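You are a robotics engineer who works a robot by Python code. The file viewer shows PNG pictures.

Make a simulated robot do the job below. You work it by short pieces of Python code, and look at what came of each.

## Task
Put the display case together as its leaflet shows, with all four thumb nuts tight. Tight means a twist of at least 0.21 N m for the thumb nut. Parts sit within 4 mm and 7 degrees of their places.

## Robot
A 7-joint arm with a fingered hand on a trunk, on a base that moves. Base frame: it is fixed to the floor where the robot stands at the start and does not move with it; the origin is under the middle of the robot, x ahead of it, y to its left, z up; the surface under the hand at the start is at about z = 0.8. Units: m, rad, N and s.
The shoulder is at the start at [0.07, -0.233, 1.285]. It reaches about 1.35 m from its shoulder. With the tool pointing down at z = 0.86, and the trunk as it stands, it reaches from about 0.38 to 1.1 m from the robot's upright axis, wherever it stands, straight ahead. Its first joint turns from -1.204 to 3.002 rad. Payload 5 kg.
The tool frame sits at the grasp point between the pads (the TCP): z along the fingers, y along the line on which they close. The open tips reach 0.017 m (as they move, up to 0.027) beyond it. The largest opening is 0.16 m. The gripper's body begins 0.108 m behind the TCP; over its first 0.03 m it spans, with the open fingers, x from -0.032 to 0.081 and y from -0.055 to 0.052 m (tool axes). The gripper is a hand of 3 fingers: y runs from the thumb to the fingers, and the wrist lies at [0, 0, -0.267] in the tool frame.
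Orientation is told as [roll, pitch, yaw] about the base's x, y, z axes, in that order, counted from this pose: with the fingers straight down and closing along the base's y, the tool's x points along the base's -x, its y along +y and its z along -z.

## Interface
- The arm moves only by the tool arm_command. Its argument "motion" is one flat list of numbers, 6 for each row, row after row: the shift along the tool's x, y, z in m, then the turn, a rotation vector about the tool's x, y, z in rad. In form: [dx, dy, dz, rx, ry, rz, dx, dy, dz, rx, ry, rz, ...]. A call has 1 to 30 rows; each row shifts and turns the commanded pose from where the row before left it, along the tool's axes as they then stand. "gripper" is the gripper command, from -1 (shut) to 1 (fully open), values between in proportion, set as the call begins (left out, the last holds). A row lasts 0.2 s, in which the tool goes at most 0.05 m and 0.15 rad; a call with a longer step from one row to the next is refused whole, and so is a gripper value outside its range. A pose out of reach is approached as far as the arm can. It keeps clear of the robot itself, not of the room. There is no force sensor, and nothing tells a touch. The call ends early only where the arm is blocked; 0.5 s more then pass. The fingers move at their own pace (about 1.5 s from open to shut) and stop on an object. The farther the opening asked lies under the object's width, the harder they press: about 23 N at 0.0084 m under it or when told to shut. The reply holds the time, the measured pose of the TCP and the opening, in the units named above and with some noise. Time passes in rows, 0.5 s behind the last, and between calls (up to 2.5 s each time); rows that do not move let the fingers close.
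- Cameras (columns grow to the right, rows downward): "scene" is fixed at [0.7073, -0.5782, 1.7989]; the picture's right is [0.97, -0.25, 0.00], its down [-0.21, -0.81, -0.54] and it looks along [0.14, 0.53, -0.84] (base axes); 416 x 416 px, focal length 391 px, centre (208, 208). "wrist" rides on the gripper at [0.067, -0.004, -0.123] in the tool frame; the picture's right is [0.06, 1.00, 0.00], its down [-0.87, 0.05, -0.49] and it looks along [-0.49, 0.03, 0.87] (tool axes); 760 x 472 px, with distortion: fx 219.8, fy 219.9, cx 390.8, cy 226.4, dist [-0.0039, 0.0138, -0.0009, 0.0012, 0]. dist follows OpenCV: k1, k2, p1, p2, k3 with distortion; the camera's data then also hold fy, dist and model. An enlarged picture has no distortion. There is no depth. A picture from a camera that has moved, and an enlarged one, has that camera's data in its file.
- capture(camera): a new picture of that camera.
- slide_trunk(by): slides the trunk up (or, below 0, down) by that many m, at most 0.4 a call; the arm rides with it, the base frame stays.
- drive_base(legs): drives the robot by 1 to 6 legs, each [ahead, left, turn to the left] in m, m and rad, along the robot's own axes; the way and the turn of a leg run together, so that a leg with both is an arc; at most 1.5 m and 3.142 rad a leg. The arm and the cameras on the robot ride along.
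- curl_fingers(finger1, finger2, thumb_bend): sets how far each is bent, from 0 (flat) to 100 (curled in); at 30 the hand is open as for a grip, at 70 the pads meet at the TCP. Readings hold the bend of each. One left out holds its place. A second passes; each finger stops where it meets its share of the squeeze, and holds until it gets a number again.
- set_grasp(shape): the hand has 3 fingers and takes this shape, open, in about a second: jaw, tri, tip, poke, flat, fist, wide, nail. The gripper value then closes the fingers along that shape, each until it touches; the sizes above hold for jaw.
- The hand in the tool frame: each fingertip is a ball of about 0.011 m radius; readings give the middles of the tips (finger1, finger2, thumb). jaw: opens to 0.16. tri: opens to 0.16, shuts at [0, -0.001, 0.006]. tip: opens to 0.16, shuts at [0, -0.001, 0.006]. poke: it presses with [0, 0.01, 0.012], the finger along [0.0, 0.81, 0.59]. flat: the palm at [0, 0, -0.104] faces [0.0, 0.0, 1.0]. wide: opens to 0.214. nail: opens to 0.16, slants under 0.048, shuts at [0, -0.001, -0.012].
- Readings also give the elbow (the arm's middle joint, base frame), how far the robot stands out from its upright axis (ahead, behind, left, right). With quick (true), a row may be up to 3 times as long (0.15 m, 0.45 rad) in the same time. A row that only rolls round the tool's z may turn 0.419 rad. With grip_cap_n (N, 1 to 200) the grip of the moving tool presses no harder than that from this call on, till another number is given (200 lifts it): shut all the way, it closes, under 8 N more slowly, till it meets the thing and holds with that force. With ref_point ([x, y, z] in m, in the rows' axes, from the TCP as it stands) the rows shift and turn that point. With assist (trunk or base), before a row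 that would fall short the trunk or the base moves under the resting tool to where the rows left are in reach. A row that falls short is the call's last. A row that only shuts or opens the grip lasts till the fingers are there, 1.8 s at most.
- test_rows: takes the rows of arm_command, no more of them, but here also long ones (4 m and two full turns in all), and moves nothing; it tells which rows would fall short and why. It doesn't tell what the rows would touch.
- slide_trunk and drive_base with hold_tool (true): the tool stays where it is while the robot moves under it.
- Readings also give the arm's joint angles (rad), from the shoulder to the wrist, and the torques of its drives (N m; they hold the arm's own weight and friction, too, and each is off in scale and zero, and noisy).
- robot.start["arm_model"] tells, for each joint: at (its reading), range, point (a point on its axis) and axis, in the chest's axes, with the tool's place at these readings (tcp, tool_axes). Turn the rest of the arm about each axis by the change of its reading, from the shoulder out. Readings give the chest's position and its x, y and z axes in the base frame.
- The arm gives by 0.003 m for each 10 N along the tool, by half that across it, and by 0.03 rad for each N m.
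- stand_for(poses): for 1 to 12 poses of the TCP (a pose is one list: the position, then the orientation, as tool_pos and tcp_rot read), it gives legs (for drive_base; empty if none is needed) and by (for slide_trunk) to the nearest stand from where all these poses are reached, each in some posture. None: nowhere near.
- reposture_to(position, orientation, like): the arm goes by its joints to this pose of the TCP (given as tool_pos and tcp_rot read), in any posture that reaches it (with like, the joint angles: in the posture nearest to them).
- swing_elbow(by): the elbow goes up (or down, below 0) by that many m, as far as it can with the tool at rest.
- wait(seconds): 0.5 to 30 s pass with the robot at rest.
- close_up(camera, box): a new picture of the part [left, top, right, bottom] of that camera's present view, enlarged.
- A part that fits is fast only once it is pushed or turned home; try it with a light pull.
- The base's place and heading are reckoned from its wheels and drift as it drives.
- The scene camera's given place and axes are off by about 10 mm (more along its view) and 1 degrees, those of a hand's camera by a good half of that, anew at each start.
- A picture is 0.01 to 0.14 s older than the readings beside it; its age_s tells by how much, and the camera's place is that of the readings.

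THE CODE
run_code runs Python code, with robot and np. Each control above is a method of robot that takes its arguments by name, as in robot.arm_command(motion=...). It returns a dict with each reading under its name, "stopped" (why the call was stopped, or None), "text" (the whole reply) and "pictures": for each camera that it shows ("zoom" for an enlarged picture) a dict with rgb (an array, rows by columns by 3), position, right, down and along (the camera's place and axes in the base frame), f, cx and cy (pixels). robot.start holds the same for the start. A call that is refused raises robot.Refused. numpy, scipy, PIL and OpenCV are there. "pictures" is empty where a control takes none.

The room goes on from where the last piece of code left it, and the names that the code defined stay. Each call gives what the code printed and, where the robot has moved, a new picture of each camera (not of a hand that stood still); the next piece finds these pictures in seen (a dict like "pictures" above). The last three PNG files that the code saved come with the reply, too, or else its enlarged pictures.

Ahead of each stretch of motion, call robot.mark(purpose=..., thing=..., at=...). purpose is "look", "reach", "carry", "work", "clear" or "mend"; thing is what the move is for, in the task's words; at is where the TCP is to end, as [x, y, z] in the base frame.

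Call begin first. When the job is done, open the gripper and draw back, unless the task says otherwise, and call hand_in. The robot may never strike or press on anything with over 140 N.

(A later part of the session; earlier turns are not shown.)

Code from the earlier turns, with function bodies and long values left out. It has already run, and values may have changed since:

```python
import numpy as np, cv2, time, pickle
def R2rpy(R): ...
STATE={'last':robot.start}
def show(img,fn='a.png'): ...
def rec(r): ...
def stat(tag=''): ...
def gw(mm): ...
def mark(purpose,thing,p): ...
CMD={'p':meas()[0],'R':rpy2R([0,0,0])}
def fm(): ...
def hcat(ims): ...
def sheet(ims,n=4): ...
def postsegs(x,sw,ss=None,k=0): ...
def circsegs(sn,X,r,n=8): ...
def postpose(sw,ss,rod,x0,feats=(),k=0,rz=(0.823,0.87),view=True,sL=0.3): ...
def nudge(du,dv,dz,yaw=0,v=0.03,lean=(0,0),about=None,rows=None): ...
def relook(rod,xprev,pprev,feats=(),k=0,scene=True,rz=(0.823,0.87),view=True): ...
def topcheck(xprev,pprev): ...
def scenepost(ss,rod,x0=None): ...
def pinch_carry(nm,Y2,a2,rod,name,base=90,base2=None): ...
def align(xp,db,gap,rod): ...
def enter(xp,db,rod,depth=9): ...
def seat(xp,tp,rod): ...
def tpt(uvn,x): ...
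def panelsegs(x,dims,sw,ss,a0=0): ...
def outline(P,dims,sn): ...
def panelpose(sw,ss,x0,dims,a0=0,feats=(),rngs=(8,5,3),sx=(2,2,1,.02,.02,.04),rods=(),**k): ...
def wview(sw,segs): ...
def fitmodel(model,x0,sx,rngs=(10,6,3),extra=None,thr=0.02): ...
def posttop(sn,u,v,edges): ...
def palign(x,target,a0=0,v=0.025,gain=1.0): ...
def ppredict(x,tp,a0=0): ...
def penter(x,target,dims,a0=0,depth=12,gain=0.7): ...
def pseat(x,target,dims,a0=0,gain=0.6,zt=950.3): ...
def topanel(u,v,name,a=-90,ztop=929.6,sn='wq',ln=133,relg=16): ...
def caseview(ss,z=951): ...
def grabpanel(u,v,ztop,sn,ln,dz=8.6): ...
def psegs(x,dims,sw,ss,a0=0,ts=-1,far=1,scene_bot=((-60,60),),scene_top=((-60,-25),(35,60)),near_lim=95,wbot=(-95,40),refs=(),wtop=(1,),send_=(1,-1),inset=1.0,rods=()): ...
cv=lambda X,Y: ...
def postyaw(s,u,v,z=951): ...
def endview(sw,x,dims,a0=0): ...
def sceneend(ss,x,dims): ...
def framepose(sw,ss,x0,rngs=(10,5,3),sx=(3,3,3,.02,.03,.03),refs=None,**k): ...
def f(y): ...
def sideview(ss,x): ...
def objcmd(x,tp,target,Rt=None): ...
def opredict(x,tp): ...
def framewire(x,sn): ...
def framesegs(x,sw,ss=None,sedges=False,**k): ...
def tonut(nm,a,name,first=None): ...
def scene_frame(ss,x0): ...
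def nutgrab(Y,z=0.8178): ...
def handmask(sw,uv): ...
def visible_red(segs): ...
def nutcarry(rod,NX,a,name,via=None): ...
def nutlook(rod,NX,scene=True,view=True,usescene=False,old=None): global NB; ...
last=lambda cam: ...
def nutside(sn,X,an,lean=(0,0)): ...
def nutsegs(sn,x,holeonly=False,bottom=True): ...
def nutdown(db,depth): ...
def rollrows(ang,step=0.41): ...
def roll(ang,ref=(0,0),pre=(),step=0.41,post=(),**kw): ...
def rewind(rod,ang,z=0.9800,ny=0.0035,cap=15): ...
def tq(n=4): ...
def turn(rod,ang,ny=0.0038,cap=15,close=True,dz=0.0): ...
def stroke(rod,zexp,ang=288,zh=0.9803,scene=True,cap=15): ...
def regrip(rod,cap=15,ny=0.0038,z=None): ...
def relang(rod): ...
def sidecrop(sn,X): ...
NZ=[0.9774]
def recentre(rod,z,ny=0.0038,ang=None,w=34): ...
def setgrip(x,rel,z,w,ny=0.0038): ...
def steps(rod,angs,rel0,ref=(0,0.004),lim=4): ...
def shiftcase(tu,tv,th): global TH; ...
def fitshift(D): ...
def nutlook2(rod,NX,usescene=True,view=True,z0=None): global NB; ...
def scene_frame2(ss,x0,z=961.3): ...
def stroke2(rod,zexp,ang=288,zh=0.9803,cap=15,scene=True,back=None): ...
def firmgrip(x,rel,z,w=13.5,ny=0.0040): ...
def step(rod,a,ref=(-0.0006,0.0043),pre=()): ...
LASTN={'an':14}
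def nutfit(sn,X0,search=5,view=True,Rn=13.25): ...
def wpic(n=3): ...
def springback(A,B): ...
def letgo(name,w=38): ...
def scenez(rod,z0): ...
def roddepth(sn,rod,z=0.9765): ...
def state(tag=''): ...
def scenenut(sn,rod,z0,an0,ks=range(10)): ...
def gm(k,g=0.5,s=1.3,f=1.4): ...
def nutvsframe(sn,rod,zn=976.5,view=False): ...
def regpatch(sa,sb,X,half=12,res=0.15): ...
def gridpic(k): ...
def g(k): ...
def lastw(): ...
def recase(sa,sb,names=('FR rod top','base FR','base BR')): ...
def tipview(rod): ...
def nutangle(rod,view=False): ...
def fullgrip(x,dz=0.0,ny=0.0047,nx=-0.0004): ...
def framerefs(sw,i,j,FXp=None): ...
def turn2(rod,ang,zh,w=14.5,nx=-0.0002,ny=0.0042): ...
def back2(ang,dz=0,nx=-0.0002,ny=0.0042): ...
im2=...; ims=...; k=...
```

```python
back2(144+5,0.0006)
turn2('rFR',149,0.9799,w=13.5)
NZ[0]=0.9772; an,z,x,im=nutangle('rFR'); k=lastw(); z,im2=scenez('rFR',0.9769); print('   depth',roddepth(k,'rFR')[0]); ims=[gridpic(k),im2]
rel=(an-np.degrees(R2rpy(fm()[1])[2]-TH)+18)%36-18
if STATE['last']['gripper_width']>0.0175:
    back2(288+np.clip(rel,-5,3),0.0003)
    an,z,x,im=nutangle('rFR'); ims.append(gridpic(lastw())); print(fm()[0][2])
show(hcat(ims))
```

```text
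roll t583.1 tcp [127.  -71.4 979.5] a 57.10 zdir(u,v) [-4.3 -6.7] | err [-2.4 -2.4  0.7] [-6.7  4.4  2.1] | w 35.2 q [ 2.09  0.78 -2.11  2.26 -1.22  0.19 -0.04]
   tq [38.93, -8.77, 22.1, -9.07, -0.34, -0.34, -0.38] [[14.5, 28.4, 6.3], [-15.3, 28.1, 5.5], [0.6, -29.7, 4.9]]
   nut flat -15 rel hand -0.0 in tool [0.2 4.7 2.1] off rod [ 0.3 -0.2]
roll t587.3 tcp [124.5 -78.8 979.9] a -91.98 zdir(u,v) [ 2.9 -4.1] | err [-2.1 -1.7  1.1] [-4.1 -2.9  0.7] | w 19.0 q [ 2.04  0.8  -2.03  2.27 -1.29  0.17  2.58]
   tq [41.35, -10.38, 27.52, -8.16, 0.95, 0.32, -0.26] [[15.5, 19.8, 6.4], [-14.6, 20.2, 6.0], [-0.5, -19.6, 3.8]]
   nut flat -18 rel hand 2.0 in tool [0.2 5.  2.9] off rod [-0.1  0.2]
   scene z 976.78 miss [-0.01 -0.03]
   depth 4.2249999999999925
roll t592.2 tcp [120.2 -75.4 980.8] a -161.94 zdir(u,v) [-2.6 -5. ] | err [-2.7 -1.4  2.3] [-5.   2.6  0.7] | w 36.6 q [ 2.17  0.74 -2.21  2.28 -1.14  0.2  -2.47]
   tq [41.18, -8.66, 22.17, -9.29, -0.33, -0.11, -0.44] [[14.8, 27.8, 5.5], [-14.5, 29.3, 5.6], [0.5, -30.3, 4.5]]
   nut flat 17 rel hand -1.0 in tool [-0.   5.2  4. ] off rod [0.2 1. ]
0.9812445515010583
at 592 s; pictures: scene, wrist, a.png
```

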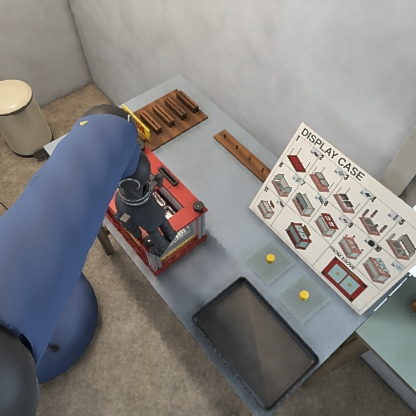

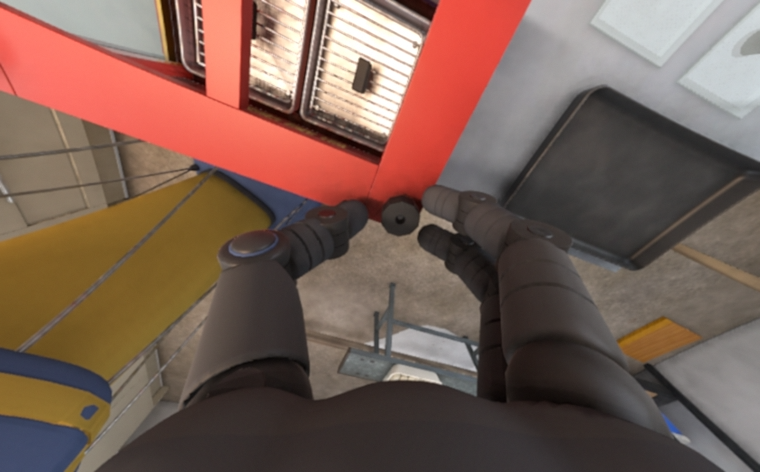

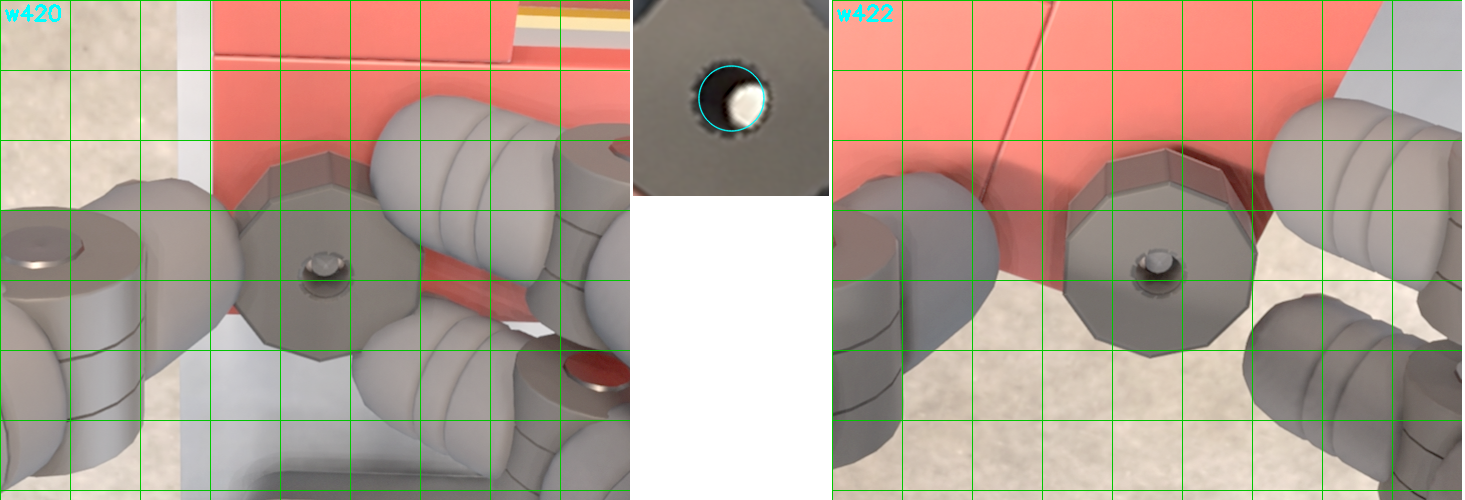

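```python
NZ[0]=0.977
r=roll(0.55,(-0.0002,0.0043),pre=[(0.0001,0.0007,0.0005,0,0,np.radians(1))]+[(0,)*6]*4,gripper=gw(13.5),grip_cap_n=200)
an0=17; an,z,x,im=nutangle('rFR'); LASTN['an']=an; ks=[lastw()]; print('nut turned',(an0-an)%36)
for i in range(3):
    if STATE['last']['gripper_width']<0.0175 or STATE['last']['joint torques'][6]>-0.05: break
    slip,t7,im=step('rFR',0.5,ref=(-0.0002,0.0043)); ks.append(lastw())
    if abs(slip)>6: break
show(sheet([cv2.resize(gridpic(k),None,fx=0.75,fy=0.75) for k in ks],4))
```

```text
roll t594.9 tcp [121.9 -73.  979.6] a 165.80 zdir(u,v) [-3.4 -5.3] | err [-1.7 -1.7  1.6] [-5.3  3.4  5.1] | w 19.1 q [ 2.14  0.74 -2.18  2.27 -1.16  0.19 -1.91]
   tq [39.97, -9.22, 22.16, -9.04, 0.01, -0.77, -0.26] [[14.4, 19.6, 5.8], [-14.8, 19.8, 6.4], [-0.3, -18.8, 4.2]]
   nut flat -14 rel hand 0.2 in tool [-0.2  4.6  3.2] off rod [1.1 0.1]
nut turned 31.0
roll t596.2 tcp [122.  -71.4 980.4] a 136.86 zdir(u,v) [-5.6 -1.6] | err [-2.7 -1.9  2.4] [-1.6  5.6 -0.1] | w 19.7 q [ 2.13  0.75 -2.16  2.26 -1.17  0.19 -1.41]
   tq [41.23, -10.25, 23.71, -10.37, -0.3, -0.61, -0.36] [[14.5, 18.6, 6.4], [-14.8, 19.8, 6.4], [-0.3, -18.8, 4.2]]
   nut flat -5 rel hand 2.1 in tool [-0.4  4.5  3.2] off rod [-0.   0.2]
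   hand turned 28.9, slip 1.9, j7 -0.36
roll t597.5 tcp [123.2 -70.7 979.9] a 108.15 zdir(u,v) [5.1 0.6] | err [-3.3 -2.3  1.9] [ 0.6 -5.1 -1.1] | w 19.2 q [ 2.12  0.76 -2.14  2.26 -1.2   0.19 -0.91]
   tq [41.69, -9.8, 22.94, -11.45, 0.04, -0.86, -0.35] [[14.5, 18.6, 6.4], [-14.8, 19.8, 6.4], [-0.3, -18.8, 4.2]]
   nut flat 3 rel hand 2.9 in tool [-0.4  5.   3.3] off rod [-0.5 -0.4]
   hand turned 28.7, slip 0.7, j7 -0.35
roll t598.8 tcp [126.  -70.8 980.2] a 79.62 zdir(u,v) [-2.   0.4] | err [-2.6 -2.5  2.2] [0.4 2.  1. ] | w 19.9 q [ 2.11  0.77 -2.13  2.26 -1.2   0.19 -0.43]
   tq [40.83, -9.8, 23.99, -10.2, 0.0, -0.93, -0.2] [[14.5, 18.6, 6.4], [-14.8, 19.8, 6.4], [-0.3, -18.8, 4.2]]
   nut flat 10 rel hand 2.4 in tool [-0.4  5.   2.8] off rod [ 0.1 -0.5]
   hand turned 28.5, slip -0.5, j7 -0.20
at 599 s; pictures: scene, wrist, a.png
```

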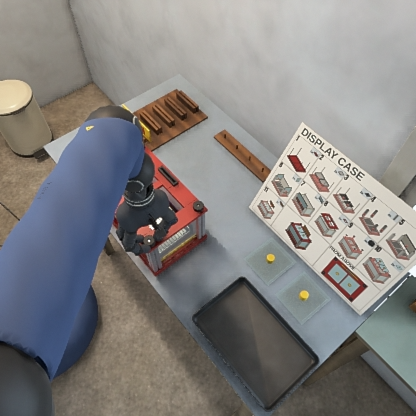

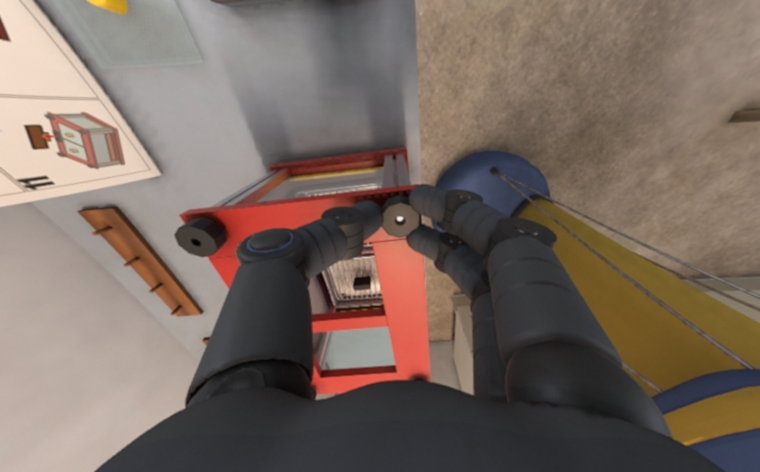

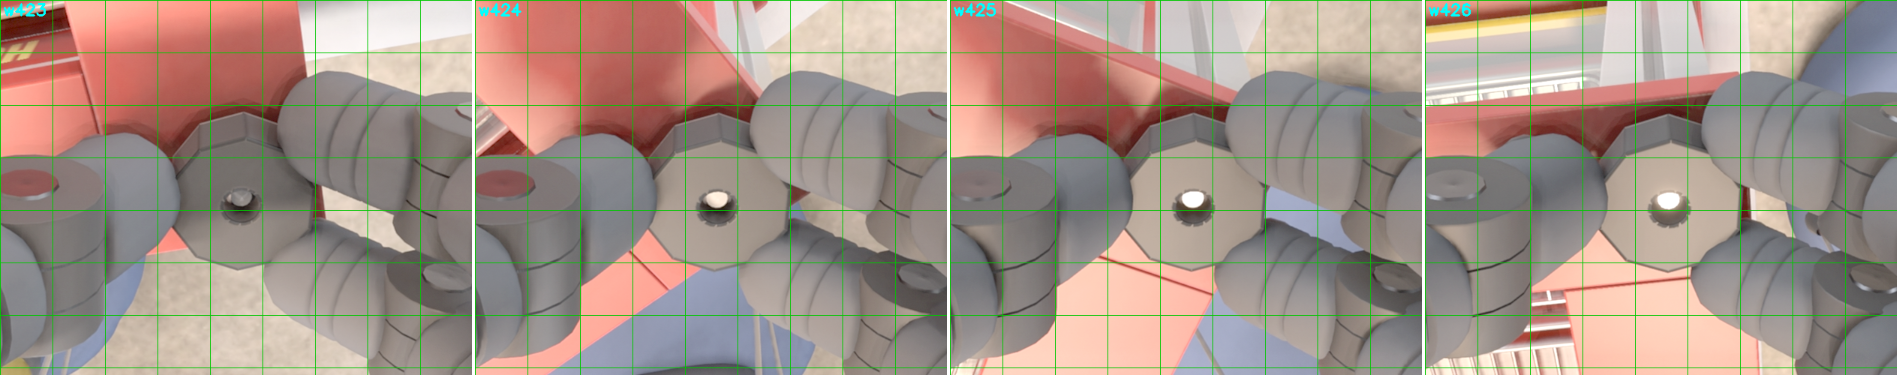

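```python
ks=[]
for i in range(4):
    slip,t7,im=step('rFR',0.5,ref=(-0.0002,0.0046)); ks.append(lastw()); print('   depth %.2f'%roddepth(ks[-1],'rFR')[0])
    if abs(slip)>5 or STATE['last']['gripper_width']<0.0175 or t7>-0.05: break
show(sheet([cv2.resize(gridpic(k),None,fx=0.75,fy=0.75) for k in ks],4))
```

```text
roll t600.0 tcp [128.5 -71.5 980.3] a 51.26 zdir(u,v) [-3.  -5.3] | err [-2.2 -2.1  2.3] [-5.3  3.   5.9] | w 19.3 q [ 2.09  0.78 -2.11  2.25 -1.22  0.18  0.06]
   tq [40.63, -8.99, 25.55, -12.03, -0.17, -1.39, -0.33] [[14.5, 18.6, 6.4], [-14.8, 19.8, 6.4], [0.1, -18.6, 4.0]]
   nut flat -17 rel hand 3.8 in tool [-0.9  5.3  3.5] off rod [ 0.2 -0.1]
   hand turned 28.5, slip 1.5, j7 -0.33
   depth 4.17
roll t601.4 tcp [129.3 -73.4 980.3] a 22.38 zdir(u,v) [-2.8 -1.1] | err [-2.6 -2.1  2.3] [-1.1  2.8  2. ] | w 19.1 q [ 2.08  0.79 -2.09  2.26 -1.24  0.18  0.56]
   tq [42.38, -9.2, 26.12, -12.4, 0.04, -1.36, -0.53] [[14.5, 18.6, 6.4], [-14.8, 19.8, 6.4], [0.1, -18.6, 4.0]]
   nut flat -10 rel hand 3.7 in tool [-0.5  5.2  3.2] off rod [0.1 0.3]
   hand turned 28.8, slip -0.2, j7 -0.53
   depth 4.17
roll t602.5 tcp [129.2 -75.5 979.6] a -6.38 zdir(u,v) [-2.9 -7.7] | err [-3.  -1.9  1.6] [-7.7  2.9 -0.1] | w 19.2 q [ 2.08  0.79 -2.08  2.26 -1.25  0.18  1.06]
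   tq [43.24, -10.26, 24.86, -12.09, -1.16, -1.4, -0.39] [[14.5, 18.6, 6.4], [-14.8, 19.8, 6.4], [0.1, -18.6, 4.0]]
   nut flat 1 rel hand 7.4 in tool [-0.   5.2  2.6] off rod [-0.2 -0.3]
   hand turned 28.7, slip 3.7, j7 -0.39
   depth 3.52
roll t603.6 tcp [126.9 -77.8 980.4] a -34.74 zdir(u,v) [-4.4  0.6] | err [-4.4 -2.1  2.4] [0.6 4.4 4.9] | w 19.2 q [ 2.05  0.8  -2.05  2.27 -1.26  0.17  1.56]
   tq [40.8, -7.77, 24.68, -12.22, -0.82, -1.62, -0.31] [[14.5, 18.6, 6.4], [-15.2, 20.3, 5.6], [0.8, -19.6, 4.0]]
   nut flat 8 rel hand 6.7 in tool [-0.8  4.8  3.5] off rod [-0.9  0.5]
   hand turned 28.4, slip -0.6, j7 -0.31
   depth 3.92
at 604 s; pictures: scene, wrist, a.png
```

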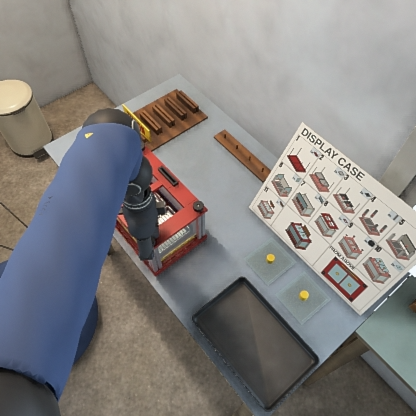

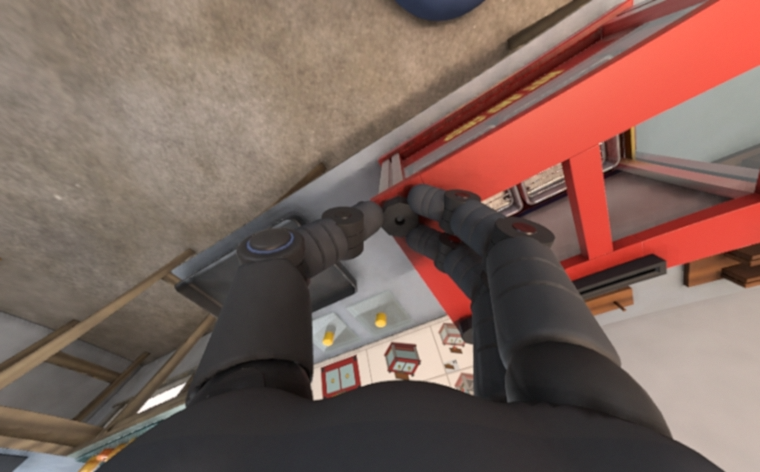

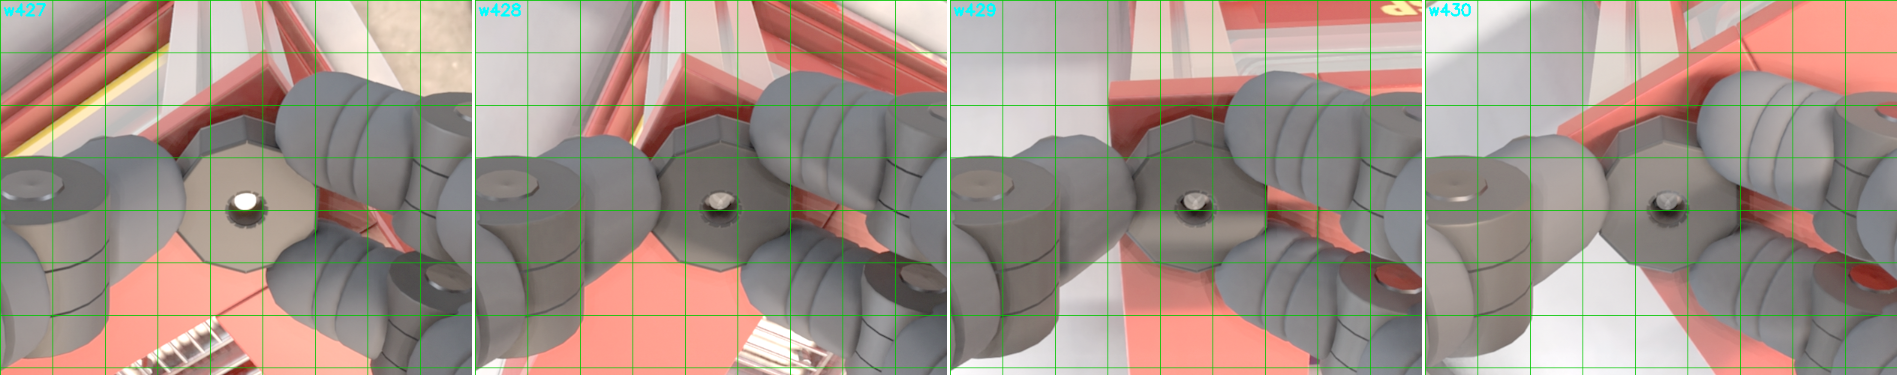

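```python
ks=[]
for i in range(2):
    slip,t7,im=step('rFR',0.51,ref=(-0.0002,0.0046)); ks.append(lastw()); print('   depth %.2f'%roddepth(ks[-1],'rFR')[0])
    if abs(slip)>5 or STATE['last']['gripper_width']<0.0175 or t7>-0.05: break
z,im2=scenez('rFR',0.976)
show(hcat([gridpic(k) for k in ks]+[im2]))
```

```text
roll t604.9 tcp [126.9 -78.4 979.7] a -64.02 zdir(u,v) [-0.9 -2.7] | err [-2.5 -1.3  1.7] [-2.7  0.9  4. ] | w 19.1 q [ 2.04  0.8  -2.04  2.27 -1.28  0.17  2.08]
   tq [43.23, -6.43, 24.08, -13.2, -1.4, -1.99, -0.05] [[15.2, 18.6, 6.0], [-15.2, 20.3, 5.6], [0.8, -19.6, 4.0]]
   nut flat -16 rel hand 12.1 in tool [-0.4  4.4  3.1] off rod [0.3 0.8]
   hand turned 29.3, slip 5.3, j7 -0.05
   depth 3.92
   scene z 976.28 miss [0.04 0.09]
at 605 s; pictures: scene, wrist, a.png
```

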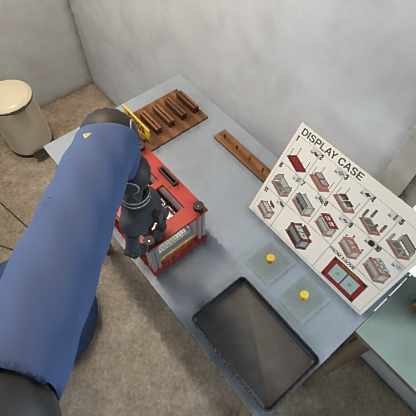

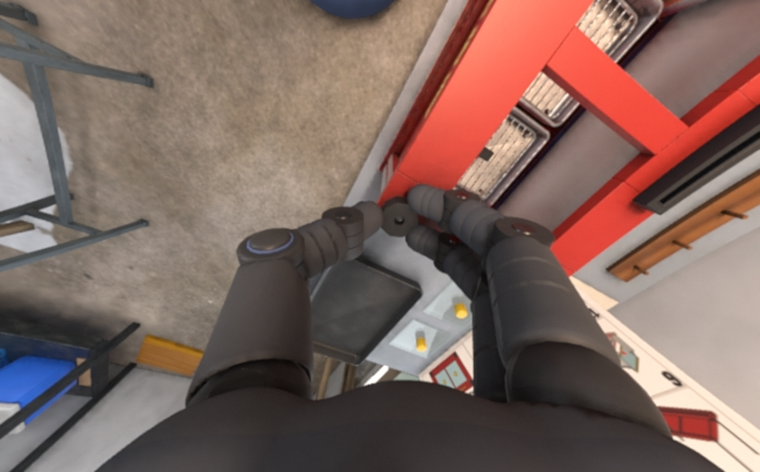

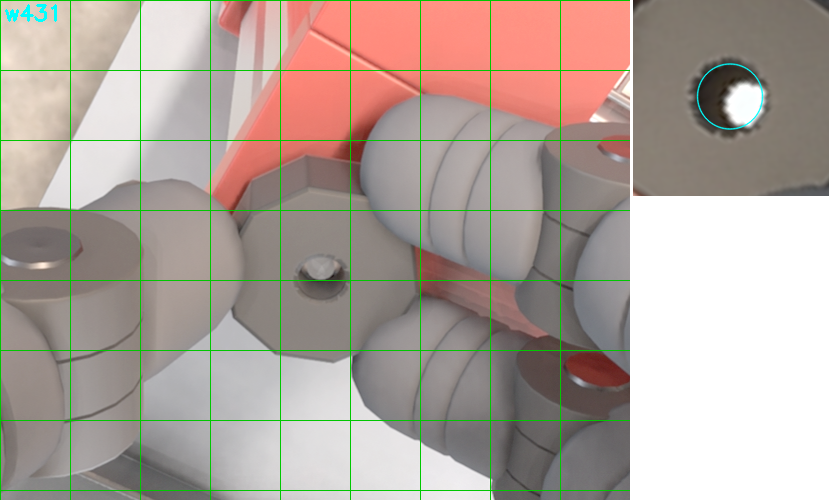

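```python
slip,t7,im=step('rFR',0.52,ref=(-0.0002,0.0046)); k=lastw(); print('   depth %.2f'%roddepth(k,'rFR')[0])
A0=wpic(); m=tq(2); springback(A0,wpic())
an,z,x,im=nutangle('rFR'); z,im2=scenez('rFR',0.976)
show(hcat([gridpic(k),gridpic(lastw()),im2]))
```

```text
roll t606.0 tcp [122.9 -77.9 980.2] a -93.76 zdir(u,v) [-1.1 -0.9] | err [-4.2 -0.4  2.2] [-0.9  1.1  5. ] | w 19.2 q [ 2.04  0.8  -2.03  2.28 -1.28  0.17  2.61]
   tq [39.15, -7.14, 19.81, -7.8, -1.69, 0.05, -0.23] [[14.8, 16.1, 6.0], [-15.1, 20.0, 5.7], [0.8, -19.6, 4.0]]
   nut flat 1 rel hand -13.2 in tool [-1.1  4.2  3. ] off rod [-0.8  0.4]
   hand turned 29.7, slip 10.7, j7 -0.23
   depth 3.67
   j7 torque [-0.03, -0.1] mean -0.07
   hand turned (mrad, u v z) [-0.2 -0.2 -2.4] shift [ 0.   0.1 -0.1] n 328 med res 0.17 => twist 0.08 N m
   nut flat 0 rel hand -14.2 in tool [-1.   4.4  3. ] off rod [-0.8  0.5]
   scene z 976.18 miss [0.01 0.02]
at 607 s; pictures: scene, wrist, a.png
```

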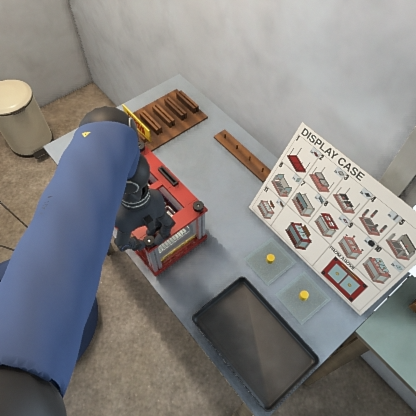

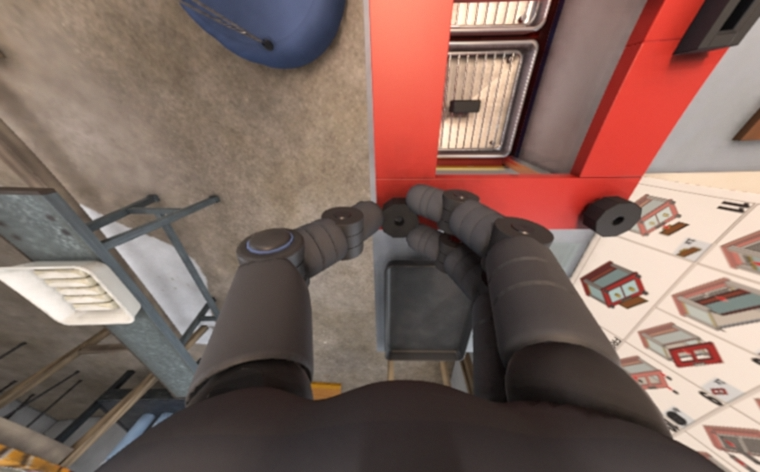

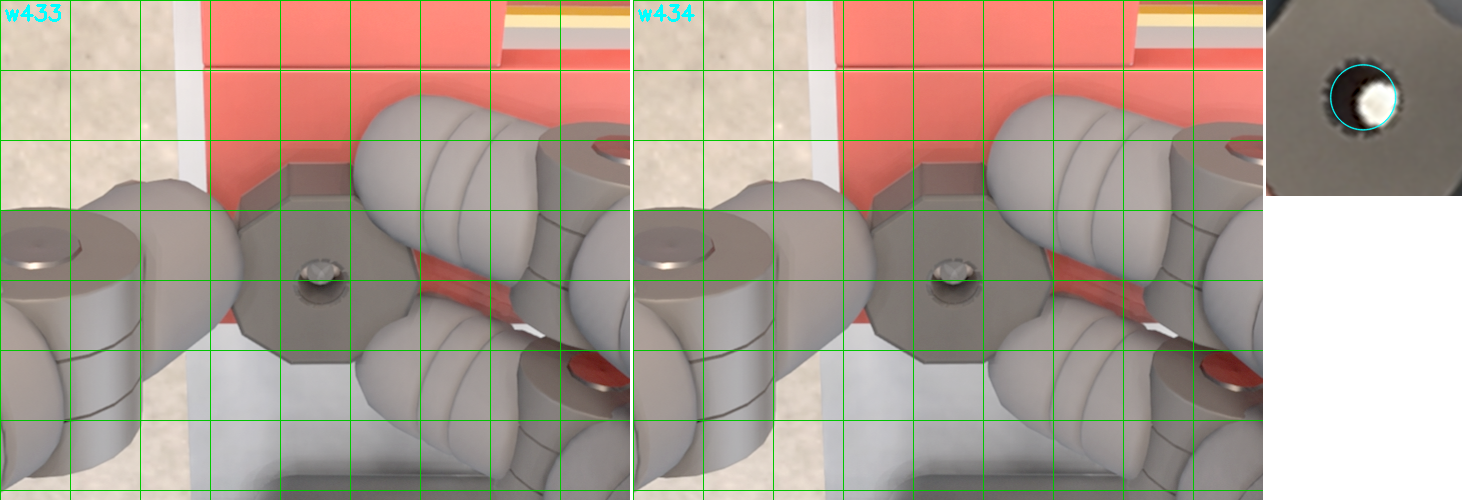

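```python
A0=wpic()
r=rec(robot.arm_command(motion=[0.]*6,gripper=gw(36),grip_cap_n=200)); stat('open'); print(r['joint torques']); springback(A0,wpic())
an,z,x,im=nutangle('rFR'); print('depth',roddepth(lastw(),'rFR')[0])
rel=(an-np.degrees(R2rpy(fm()[1])[2]-TH)+18)%36-18
r=roll(-np.radians(144+rel+2),(-0.0002,0.0046))
an,z,x,im=nutangle('rFR'); print('depth',roddepth(lastw(),'rFR')[0],fm()[0][2]); show(gridpic(lastw()))
```

```text
open t608.5 tcp [123.1 -77.8 980.1] a -93.93 zdir(u,v) [ 2.9 -1.2] | err [-4.  -0.4  2.1] [-1.2 -2.9  2. ] | w 36.7 q [ 2.04  0.8  -2.03  2.28 -1.28  0.17  2.61]
[38.43, -9.65, 24.18, -8.73, -0.07, -0.32, -0.31]
   hand turned (mrad, u v z) [-1.3 -1.3 -4.7] shift [ 0.3 -0.1 -0.2] n 311 med res 0.27 => twist 0.16 N m
   nut flat 1 rel hand -13.0 in tool [0.1 5.2 2.8] off rod [-1.   1.3]
depth 3.699999999999994
roll t610.5 tcp [128.7 -71.6 980.2] a 39.23 zdir(u,v) [-6.1 -3.7] | err [-2.7 -1.4  2.2] [-3.6  6.1  4.6] | w 36.7 q [ 2.09  0.78 -2.1   2.26 -1.23  0.18  0.27]
   tq [39.32, -9.07, 22.29, -9.18, -0.01, -0.22, -0.3] [[15.8, 29.6, 5.8], [-15.2, 28.9, 6.1], [0.5, -30.1, 5.1]]
   nut flat 1 rel hand -2.2 in tool [-0.5  5.5  2.8] off rod [ 0.  -0.1]
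depth 4.0999999999999925 0.9797701241055565
at 610 s; pictures: scene, wrist, a.png
```

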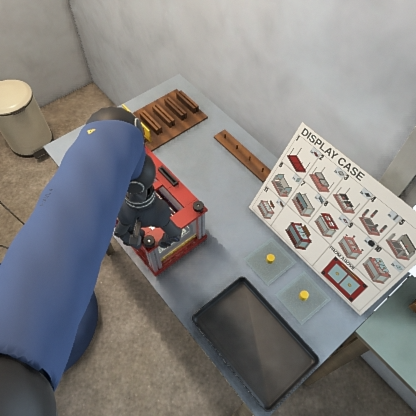

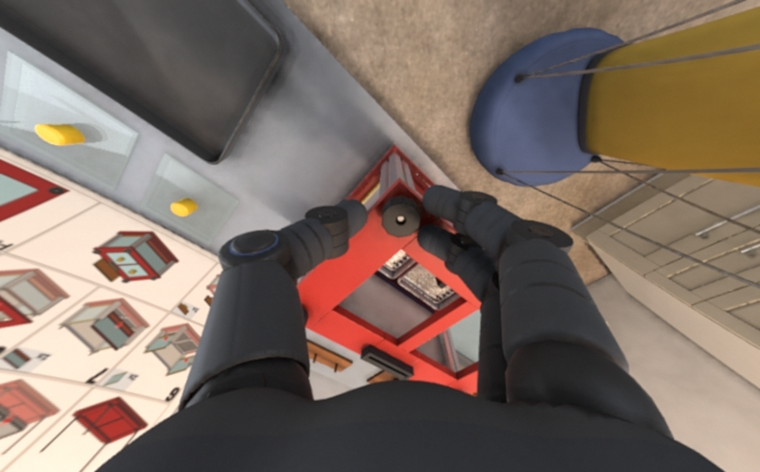

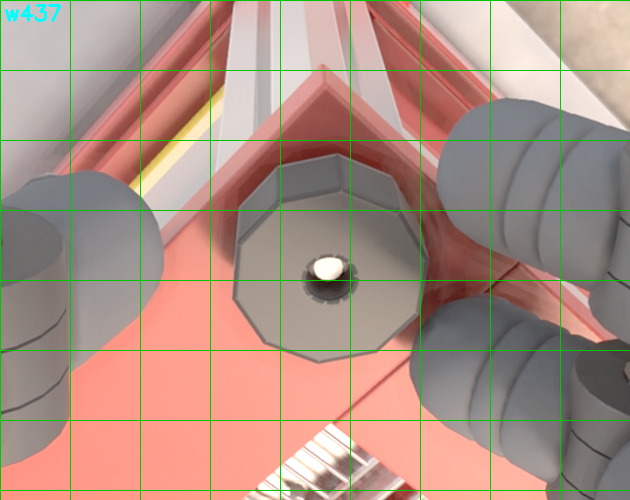

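```python
import inspect
import subprocess
print(subprocess.run("ls /workdir/runs/start0/*.py; grep -n -A12 -E '^def (stat|gw|grip|go|mark|plan|send|fm|rec|yawR)\\(' /workdir/runs/start0/lib*.py | cut -d/ -f5- | head -150",shell=True,capture_output=True,text=True).stdout)
print(STATE['last'].keys())
an,z,x,im=nutangle('rFR'); tipview('rFR')
```

```text
/workdir/runs/start0/lib.py
/workdir/runs/start0/lib2.py
/workdir/runs/start0/lib3.py
/workdir/runs/start0/lib4.py
/workdir/runs/start0/lib5.py
/workdir/runs/start0/lib6.py
/workdir/runs/start0/lib7.py
lib5.py:3:def rec(r):
lib5.py-4-    if 'tool_pos' in r:
lib5.py-5-        STATE['last']=r; LOG.append({k:v for k,v in r.items() if k not in('pictures',)})
lib5.py-6-    if r.get('stopped'): print('STOPPED:',r['stopped'])
lib5.py-7-    return r
lib5.py-8-def meas(): r=STATE['last']; return np.array(r['tool_pos'],float),rpy2R(r['tcp_rot'])
lib5.py:9:def yawR(a,tu=0,tv=0):
lib5.py-10-    """a: deg relative to case; tu,tv small tilts (rad) about U and V"""
lib5.py-11-    return Rot.from_rotvec(tu*U+tv*V).as_matrix()@rpy2R([0,0,TH+np.radians(a)])
lib5.py-12-def W(u,v,z): return wf(u*1e-3,v*1e-3,z*1e-3)
lib5.py:13:def stat(tag=''):
lib5.py-14-    r=STATE['last'];p,R=meas(); e=(p-CMD['p']); er=Rot.from_matrix(R@CMD['R'].T).as_rotvec(); rp=np.array(r['tcp_rot'])
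lib5.py-15-    zt=R[:,2]
lib5.py-16-    print(tag,'t%.1f'%r['t'],'tcp',np.round(cf(p)*1e3,1),'a %.2f'%np.degrees((rp[2]-TH+np.pi)%(2*np.pi)-np.pi),'zdir(u,v)',np.round([zt@U*1e3,zt@V*1e3],1),'| err',np.round([e@U*1e3,e@V*1e3,e[2]*1e3],1),np.round([er@U*1e3,er@V*1e3,er[2]*1e3],1),'| w %.1f'%(r['gripper_width']*1e3),'q',np.round(r['joint angles'],2))
lib5.py:17:def plan(wps,v=0.22,w=0.7,blend=0.04,acc=0.5,p=None,R=None,vend=0.0):
lib5.py-18-    """wps: list of (p,R[,vmax]); rounded polyline, trapezoid timing; returns poses each 0.2 s"""
lib5.py-19-    p=CMD['p'] if p is None else p; R=CMD['R'] if R is None else R
lib5.py-20-    P=[p];RV=[np.zeros(3)];VM=[];Rp=R
lib5.py-21-    for k in wps:
lib5.py-22-        Rk=Rp if k[1] is None else k[1]
lib5.py-23-        P.append(np.array(k[0],float)); RV.append(RV[-1]+Rot.from_matrix(Rk@Rp.T).as_rotvec()); Rp=Rk; VM.append(k[2] if len(k)>2 else v)
lib5.py-24-    X=np.c_[np.array(P),np.array(RV)]
lib5.py-25-    n=len(X)-1; L=[max(np.linalg.norm(X[i+1,:3]-X[i,:3]),np.linalg.norm(X[i+1,3:]-X[i,3:])*0.1,1e-9) for i in range(n)]
lib5.py-26-    bl=[0]+[min(blend if np.isscalar(blend) else blend[i-1],L[i-1]*.5,L[i]*.5) for i in range(1,n)]+[0]
lib5.py-27-    D=[X[0]];VV=[VM[0]]
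lib5.py-28-    for i in range(n):
lib5.py-29-        a=X[i]+(X[i+1]-X[i])*bl[i]/L[i]; b=X[i+1]-(X[i+1]-X[i])*bl[i+1]/L[i]
--
lib5.py:52:def send(poses,test=True,**kw):
lib5.py-53-    for i in range(0,len(poses),30):
lib5.py-54-        ch=poses[i:i+30]; m=[float(x) for x in torows(ch).ravel()]
lib5.py-55-        if test:
lib5.py-56-            t=robot.test_rows(motion=m)['text']
lib5.py-57-            if not t.startswith('every'): raise RuntimeError(t)
lib5.py-58-        r=rec(robot.arm_command(motion=m,**(kw if i==0 else {})))
lib5.py-59-        CMD['p'],CMD['R']=ch[-1][0].copy(),ch[-1][1].copy()
lib5.py-60-        LOG[-1]['cmd']=(CMD['p'].copy(),CMD['R'].copy())
lib5.py-61-        if r.get('stopped'): raise RuntimeError(r['text'])
lib5.py-62-    return r
lib5.py:63:def go(wps,v=0.22,w=0.7,blend=0.04,acc=0.5,tag='',**kw):
lib5.py-64-    r=send(plan(wps,v,w,blend,acc),**kw); stat(tag); return r
lib5.py:65:def grip(g,cap=None,rows=1):
lib5.py-66-    kw={} if cap is None else dict(grip_cap_n=cap)
lib5.py-67-    r=rec(robot.arm_command(motion=[0.]*6*rows,gripper=float(g),**kw)); stat('grip'); print('  tips',np.round(np.array(r['fingertips'])*1e3,1).tolist(),r['bend']); return r
lib5.py:68:def gw(mm): return float(mm/80.-1)
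lib5.py:69:def mark(purpose,thing,p): robot.mark(purpose=purpose,thing=thing,at=[round(float(x),4) for x in p])

dict_keys(['stopped', 'text', 't', 'tool_pos', 'tcp_rot', 'gripper_width', 'shape', 'bend', 'fingertips', 'joint angles', 'joint torques', 'elbow', "joints allow a turn about the tool's z of", 'trunk travel left (down, up)', 'robot x, y, heading', 'stands out', 'chest position', 'chest axes', 'pictures'])
   nut flat 1 rel hand -2.2 in tool [-0.4  5.5  2.8] off rod [ 0.  -0.1]
at 610 s; pictures: a.png
```

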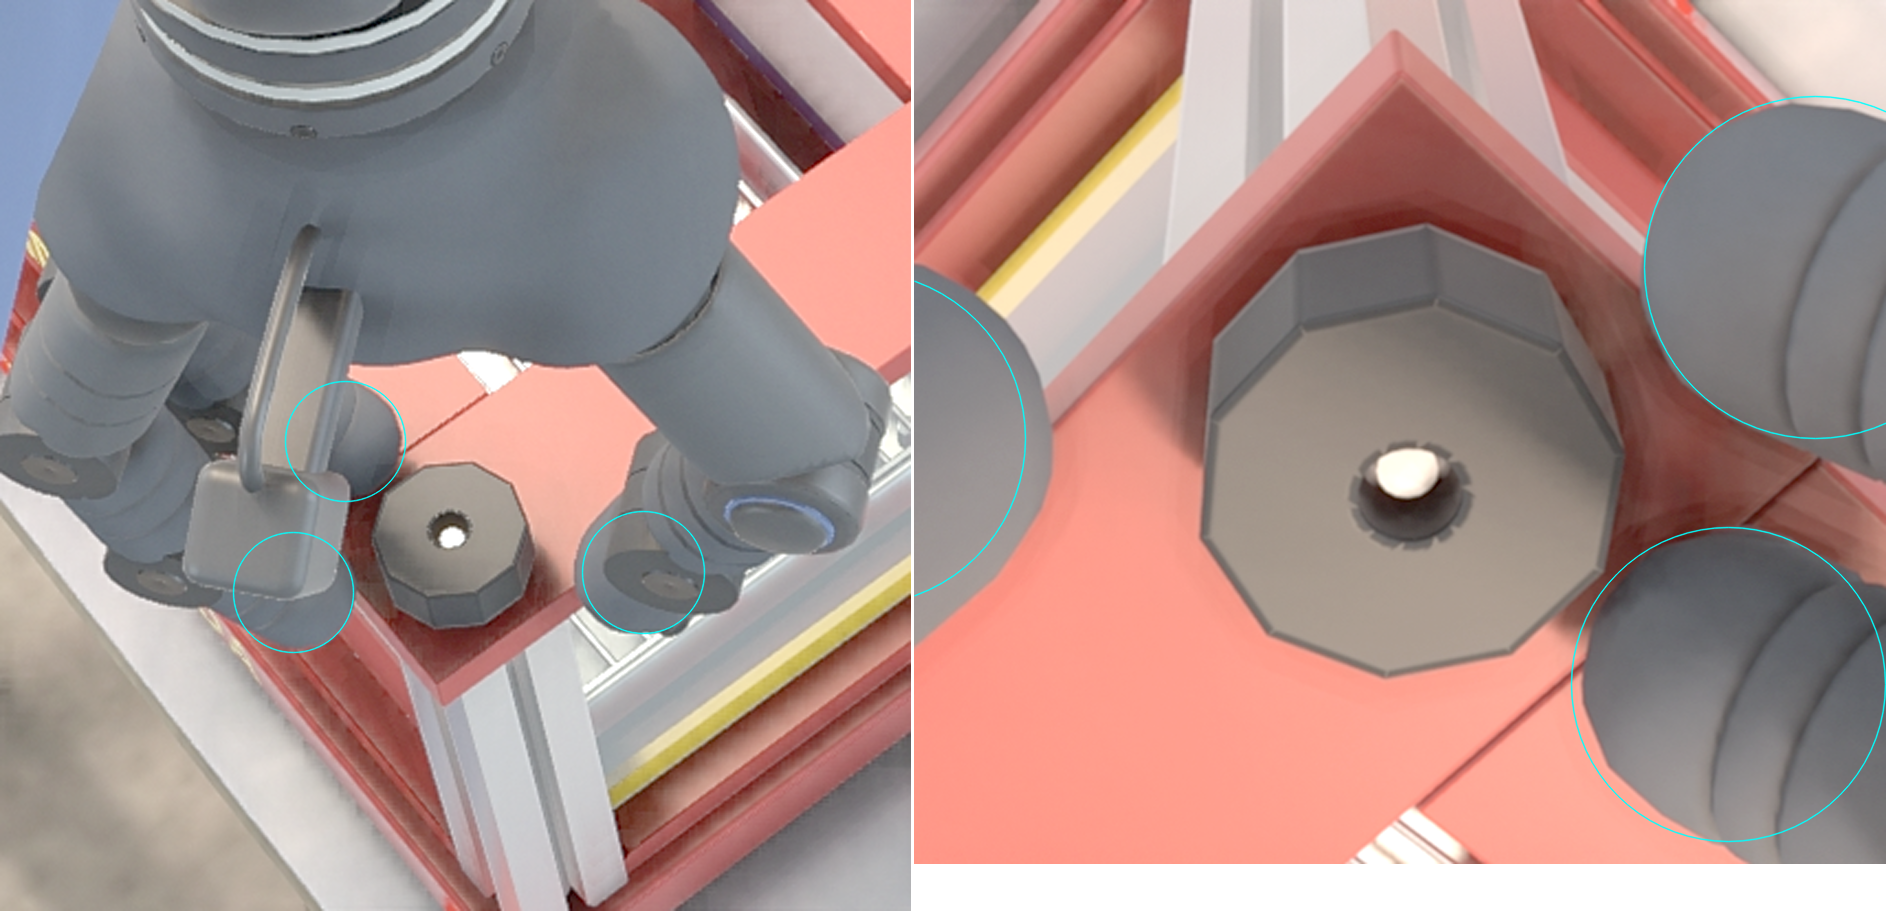

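```python
an,z,x,im=nutangle('rFR'); LASTN['an']=an
mark('work','fourth thumb nut',CMD['p'])
a0=np.degrees(R2rpy(fm()[1])[2]-TH)
r=roll(0.5,(-0.0002,0.0046),pre=[(0,0.0009,0,0,0,np.radians(2))]+[(0,)*6]*4,gripper=gw(12.8),grip_cap_n=200)
an1,z,x,im=nutangle('rFR'); a1=np.degrees(R2rpy(fm()[1])[2]-TH); print('hand',a0-a1,'nut',(an-an1)%36); LASTN['an']=an1
tipview('rFR')
```

```text
nut flat 1 rel hand -2.2 in tool [-0.4  5.5  2.8] off rod [ 0.  -0.1]
roll t612.7 tcp [128.2 -75.9 980.1] a 9.03 zdir(u,v) [-3.5 -3.6] | err [-3.3 -2.9  2.1] [-3.6  3.5 12.5] | w 19.6 q [ 2.08  0.79 -2.09  2.26 -1.24  0.18  0.8 ]
   tq [42.42, -10.66, 27.77, -12.67, 1.45, -1.85, -0.07] [[15.3, 16.9, 4.4], [-15.2, 21.7, 5.4], [-0.2, -17.6, 3.6]]
   nut flat -10 rel hand 17.1 in tool [-2.   4.9  3.4] off rod [-0.8 -0. ]
hand 30.24090190171087 nut 11.0
at 613 s; pictures: scene, wrist, a.png
```

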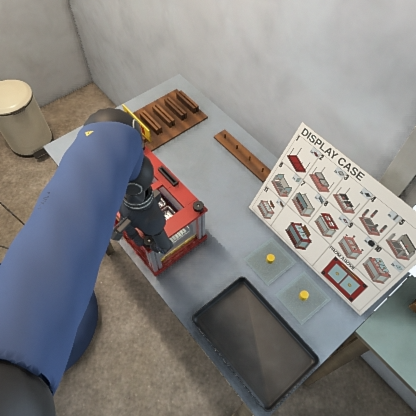

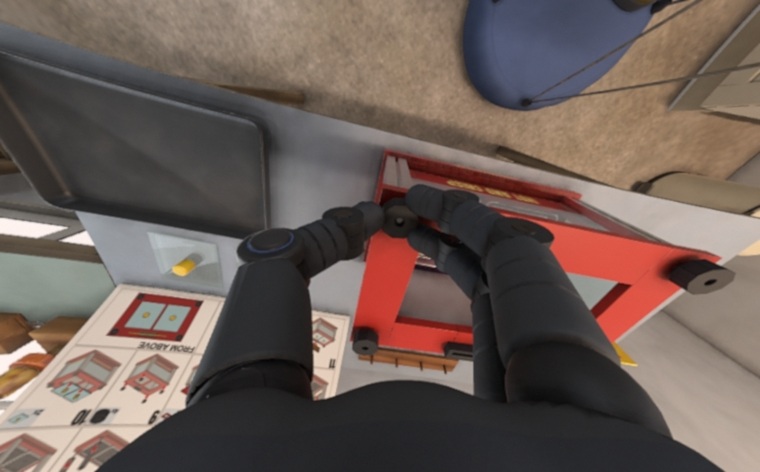

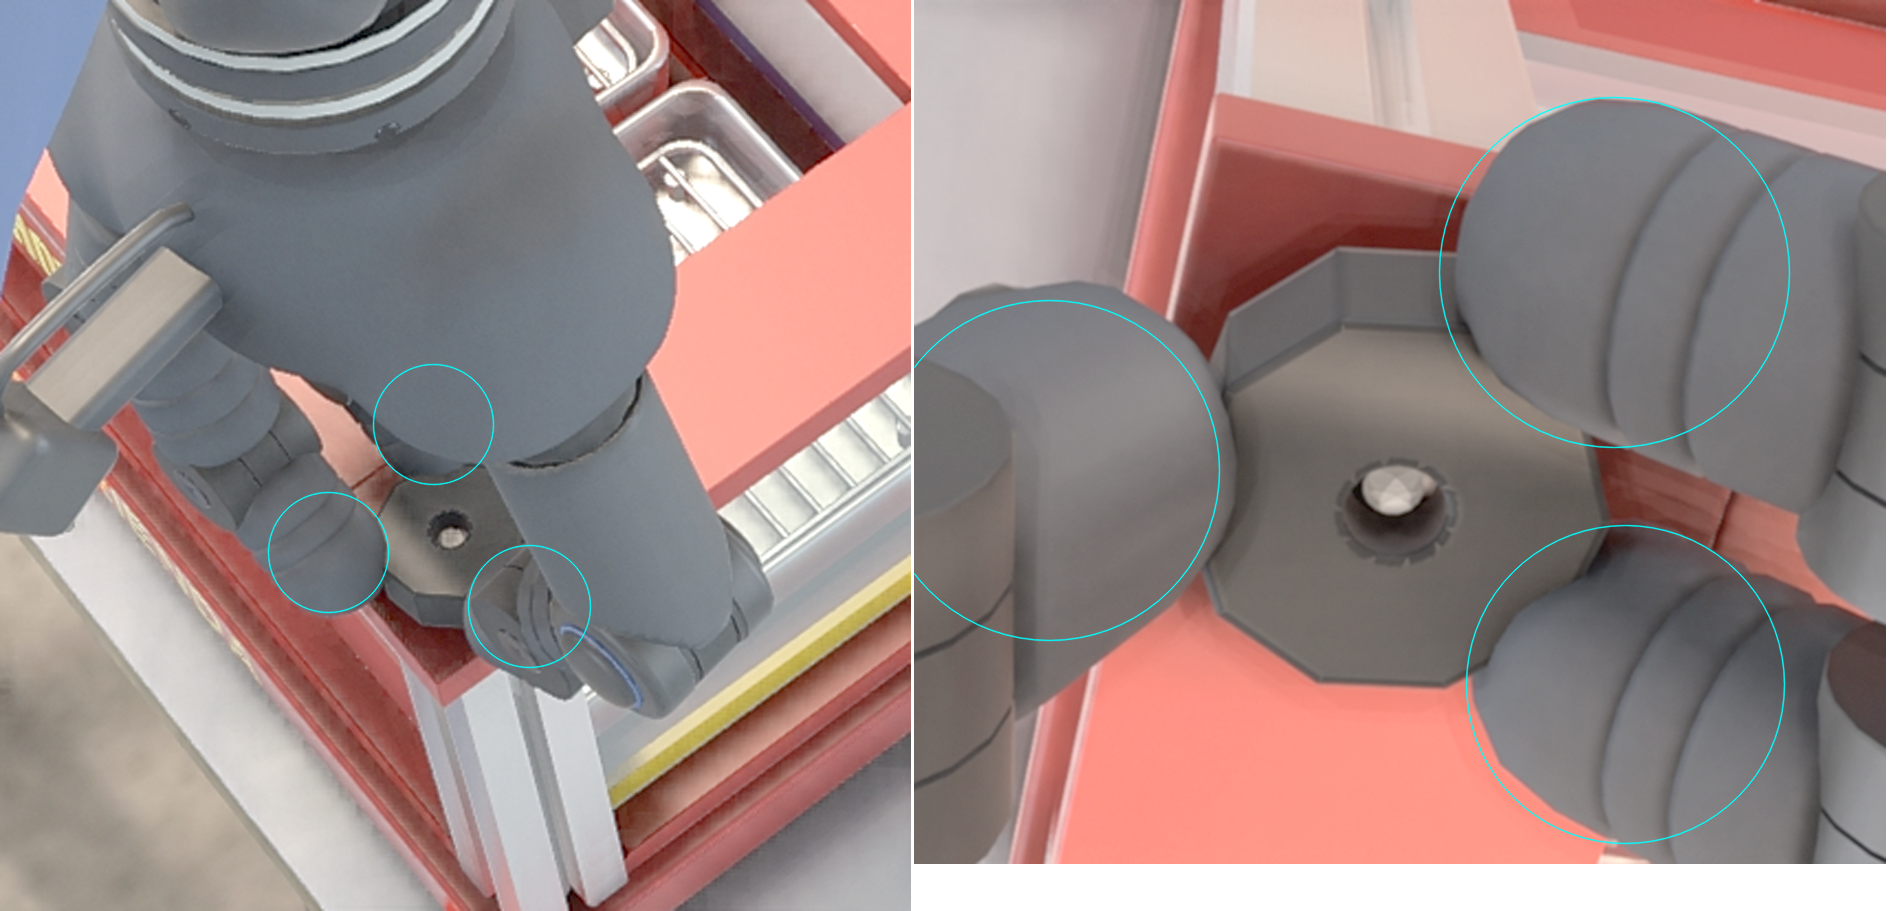

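```python
s=step('rFR',0.45,(-0.0004,0.0046)); 
tipview('rFR')
```

```text
roll t613.6 tcp [129.3 -77.3 978.7] a -17.04 zdir(u,v) [-2.1 -3.5] | err [-1.8 -2.3  0.7] [-3.5  2.1  7.5] | w 19.7 q [ 2.06  0.79 -2.08  2.26 -1.25  0.18  1.25]
   tq [41.87, -9.93, 26.57, -11.94, 0.69, -1.51, 0.11] [[15.3, 16.9, 4.4], [-15.2, 21.7, 5.4], [0.8, -19.0, 4.2]]
   nut flat 8 rel hand -11.0 in tool [-0.9  4.7  2. ] off rod [-0.1 -0.4]
   hand turned 26.0, slip 8.0, j7 0.11
at 614 s; pictures: scene, wrist, a.png
```

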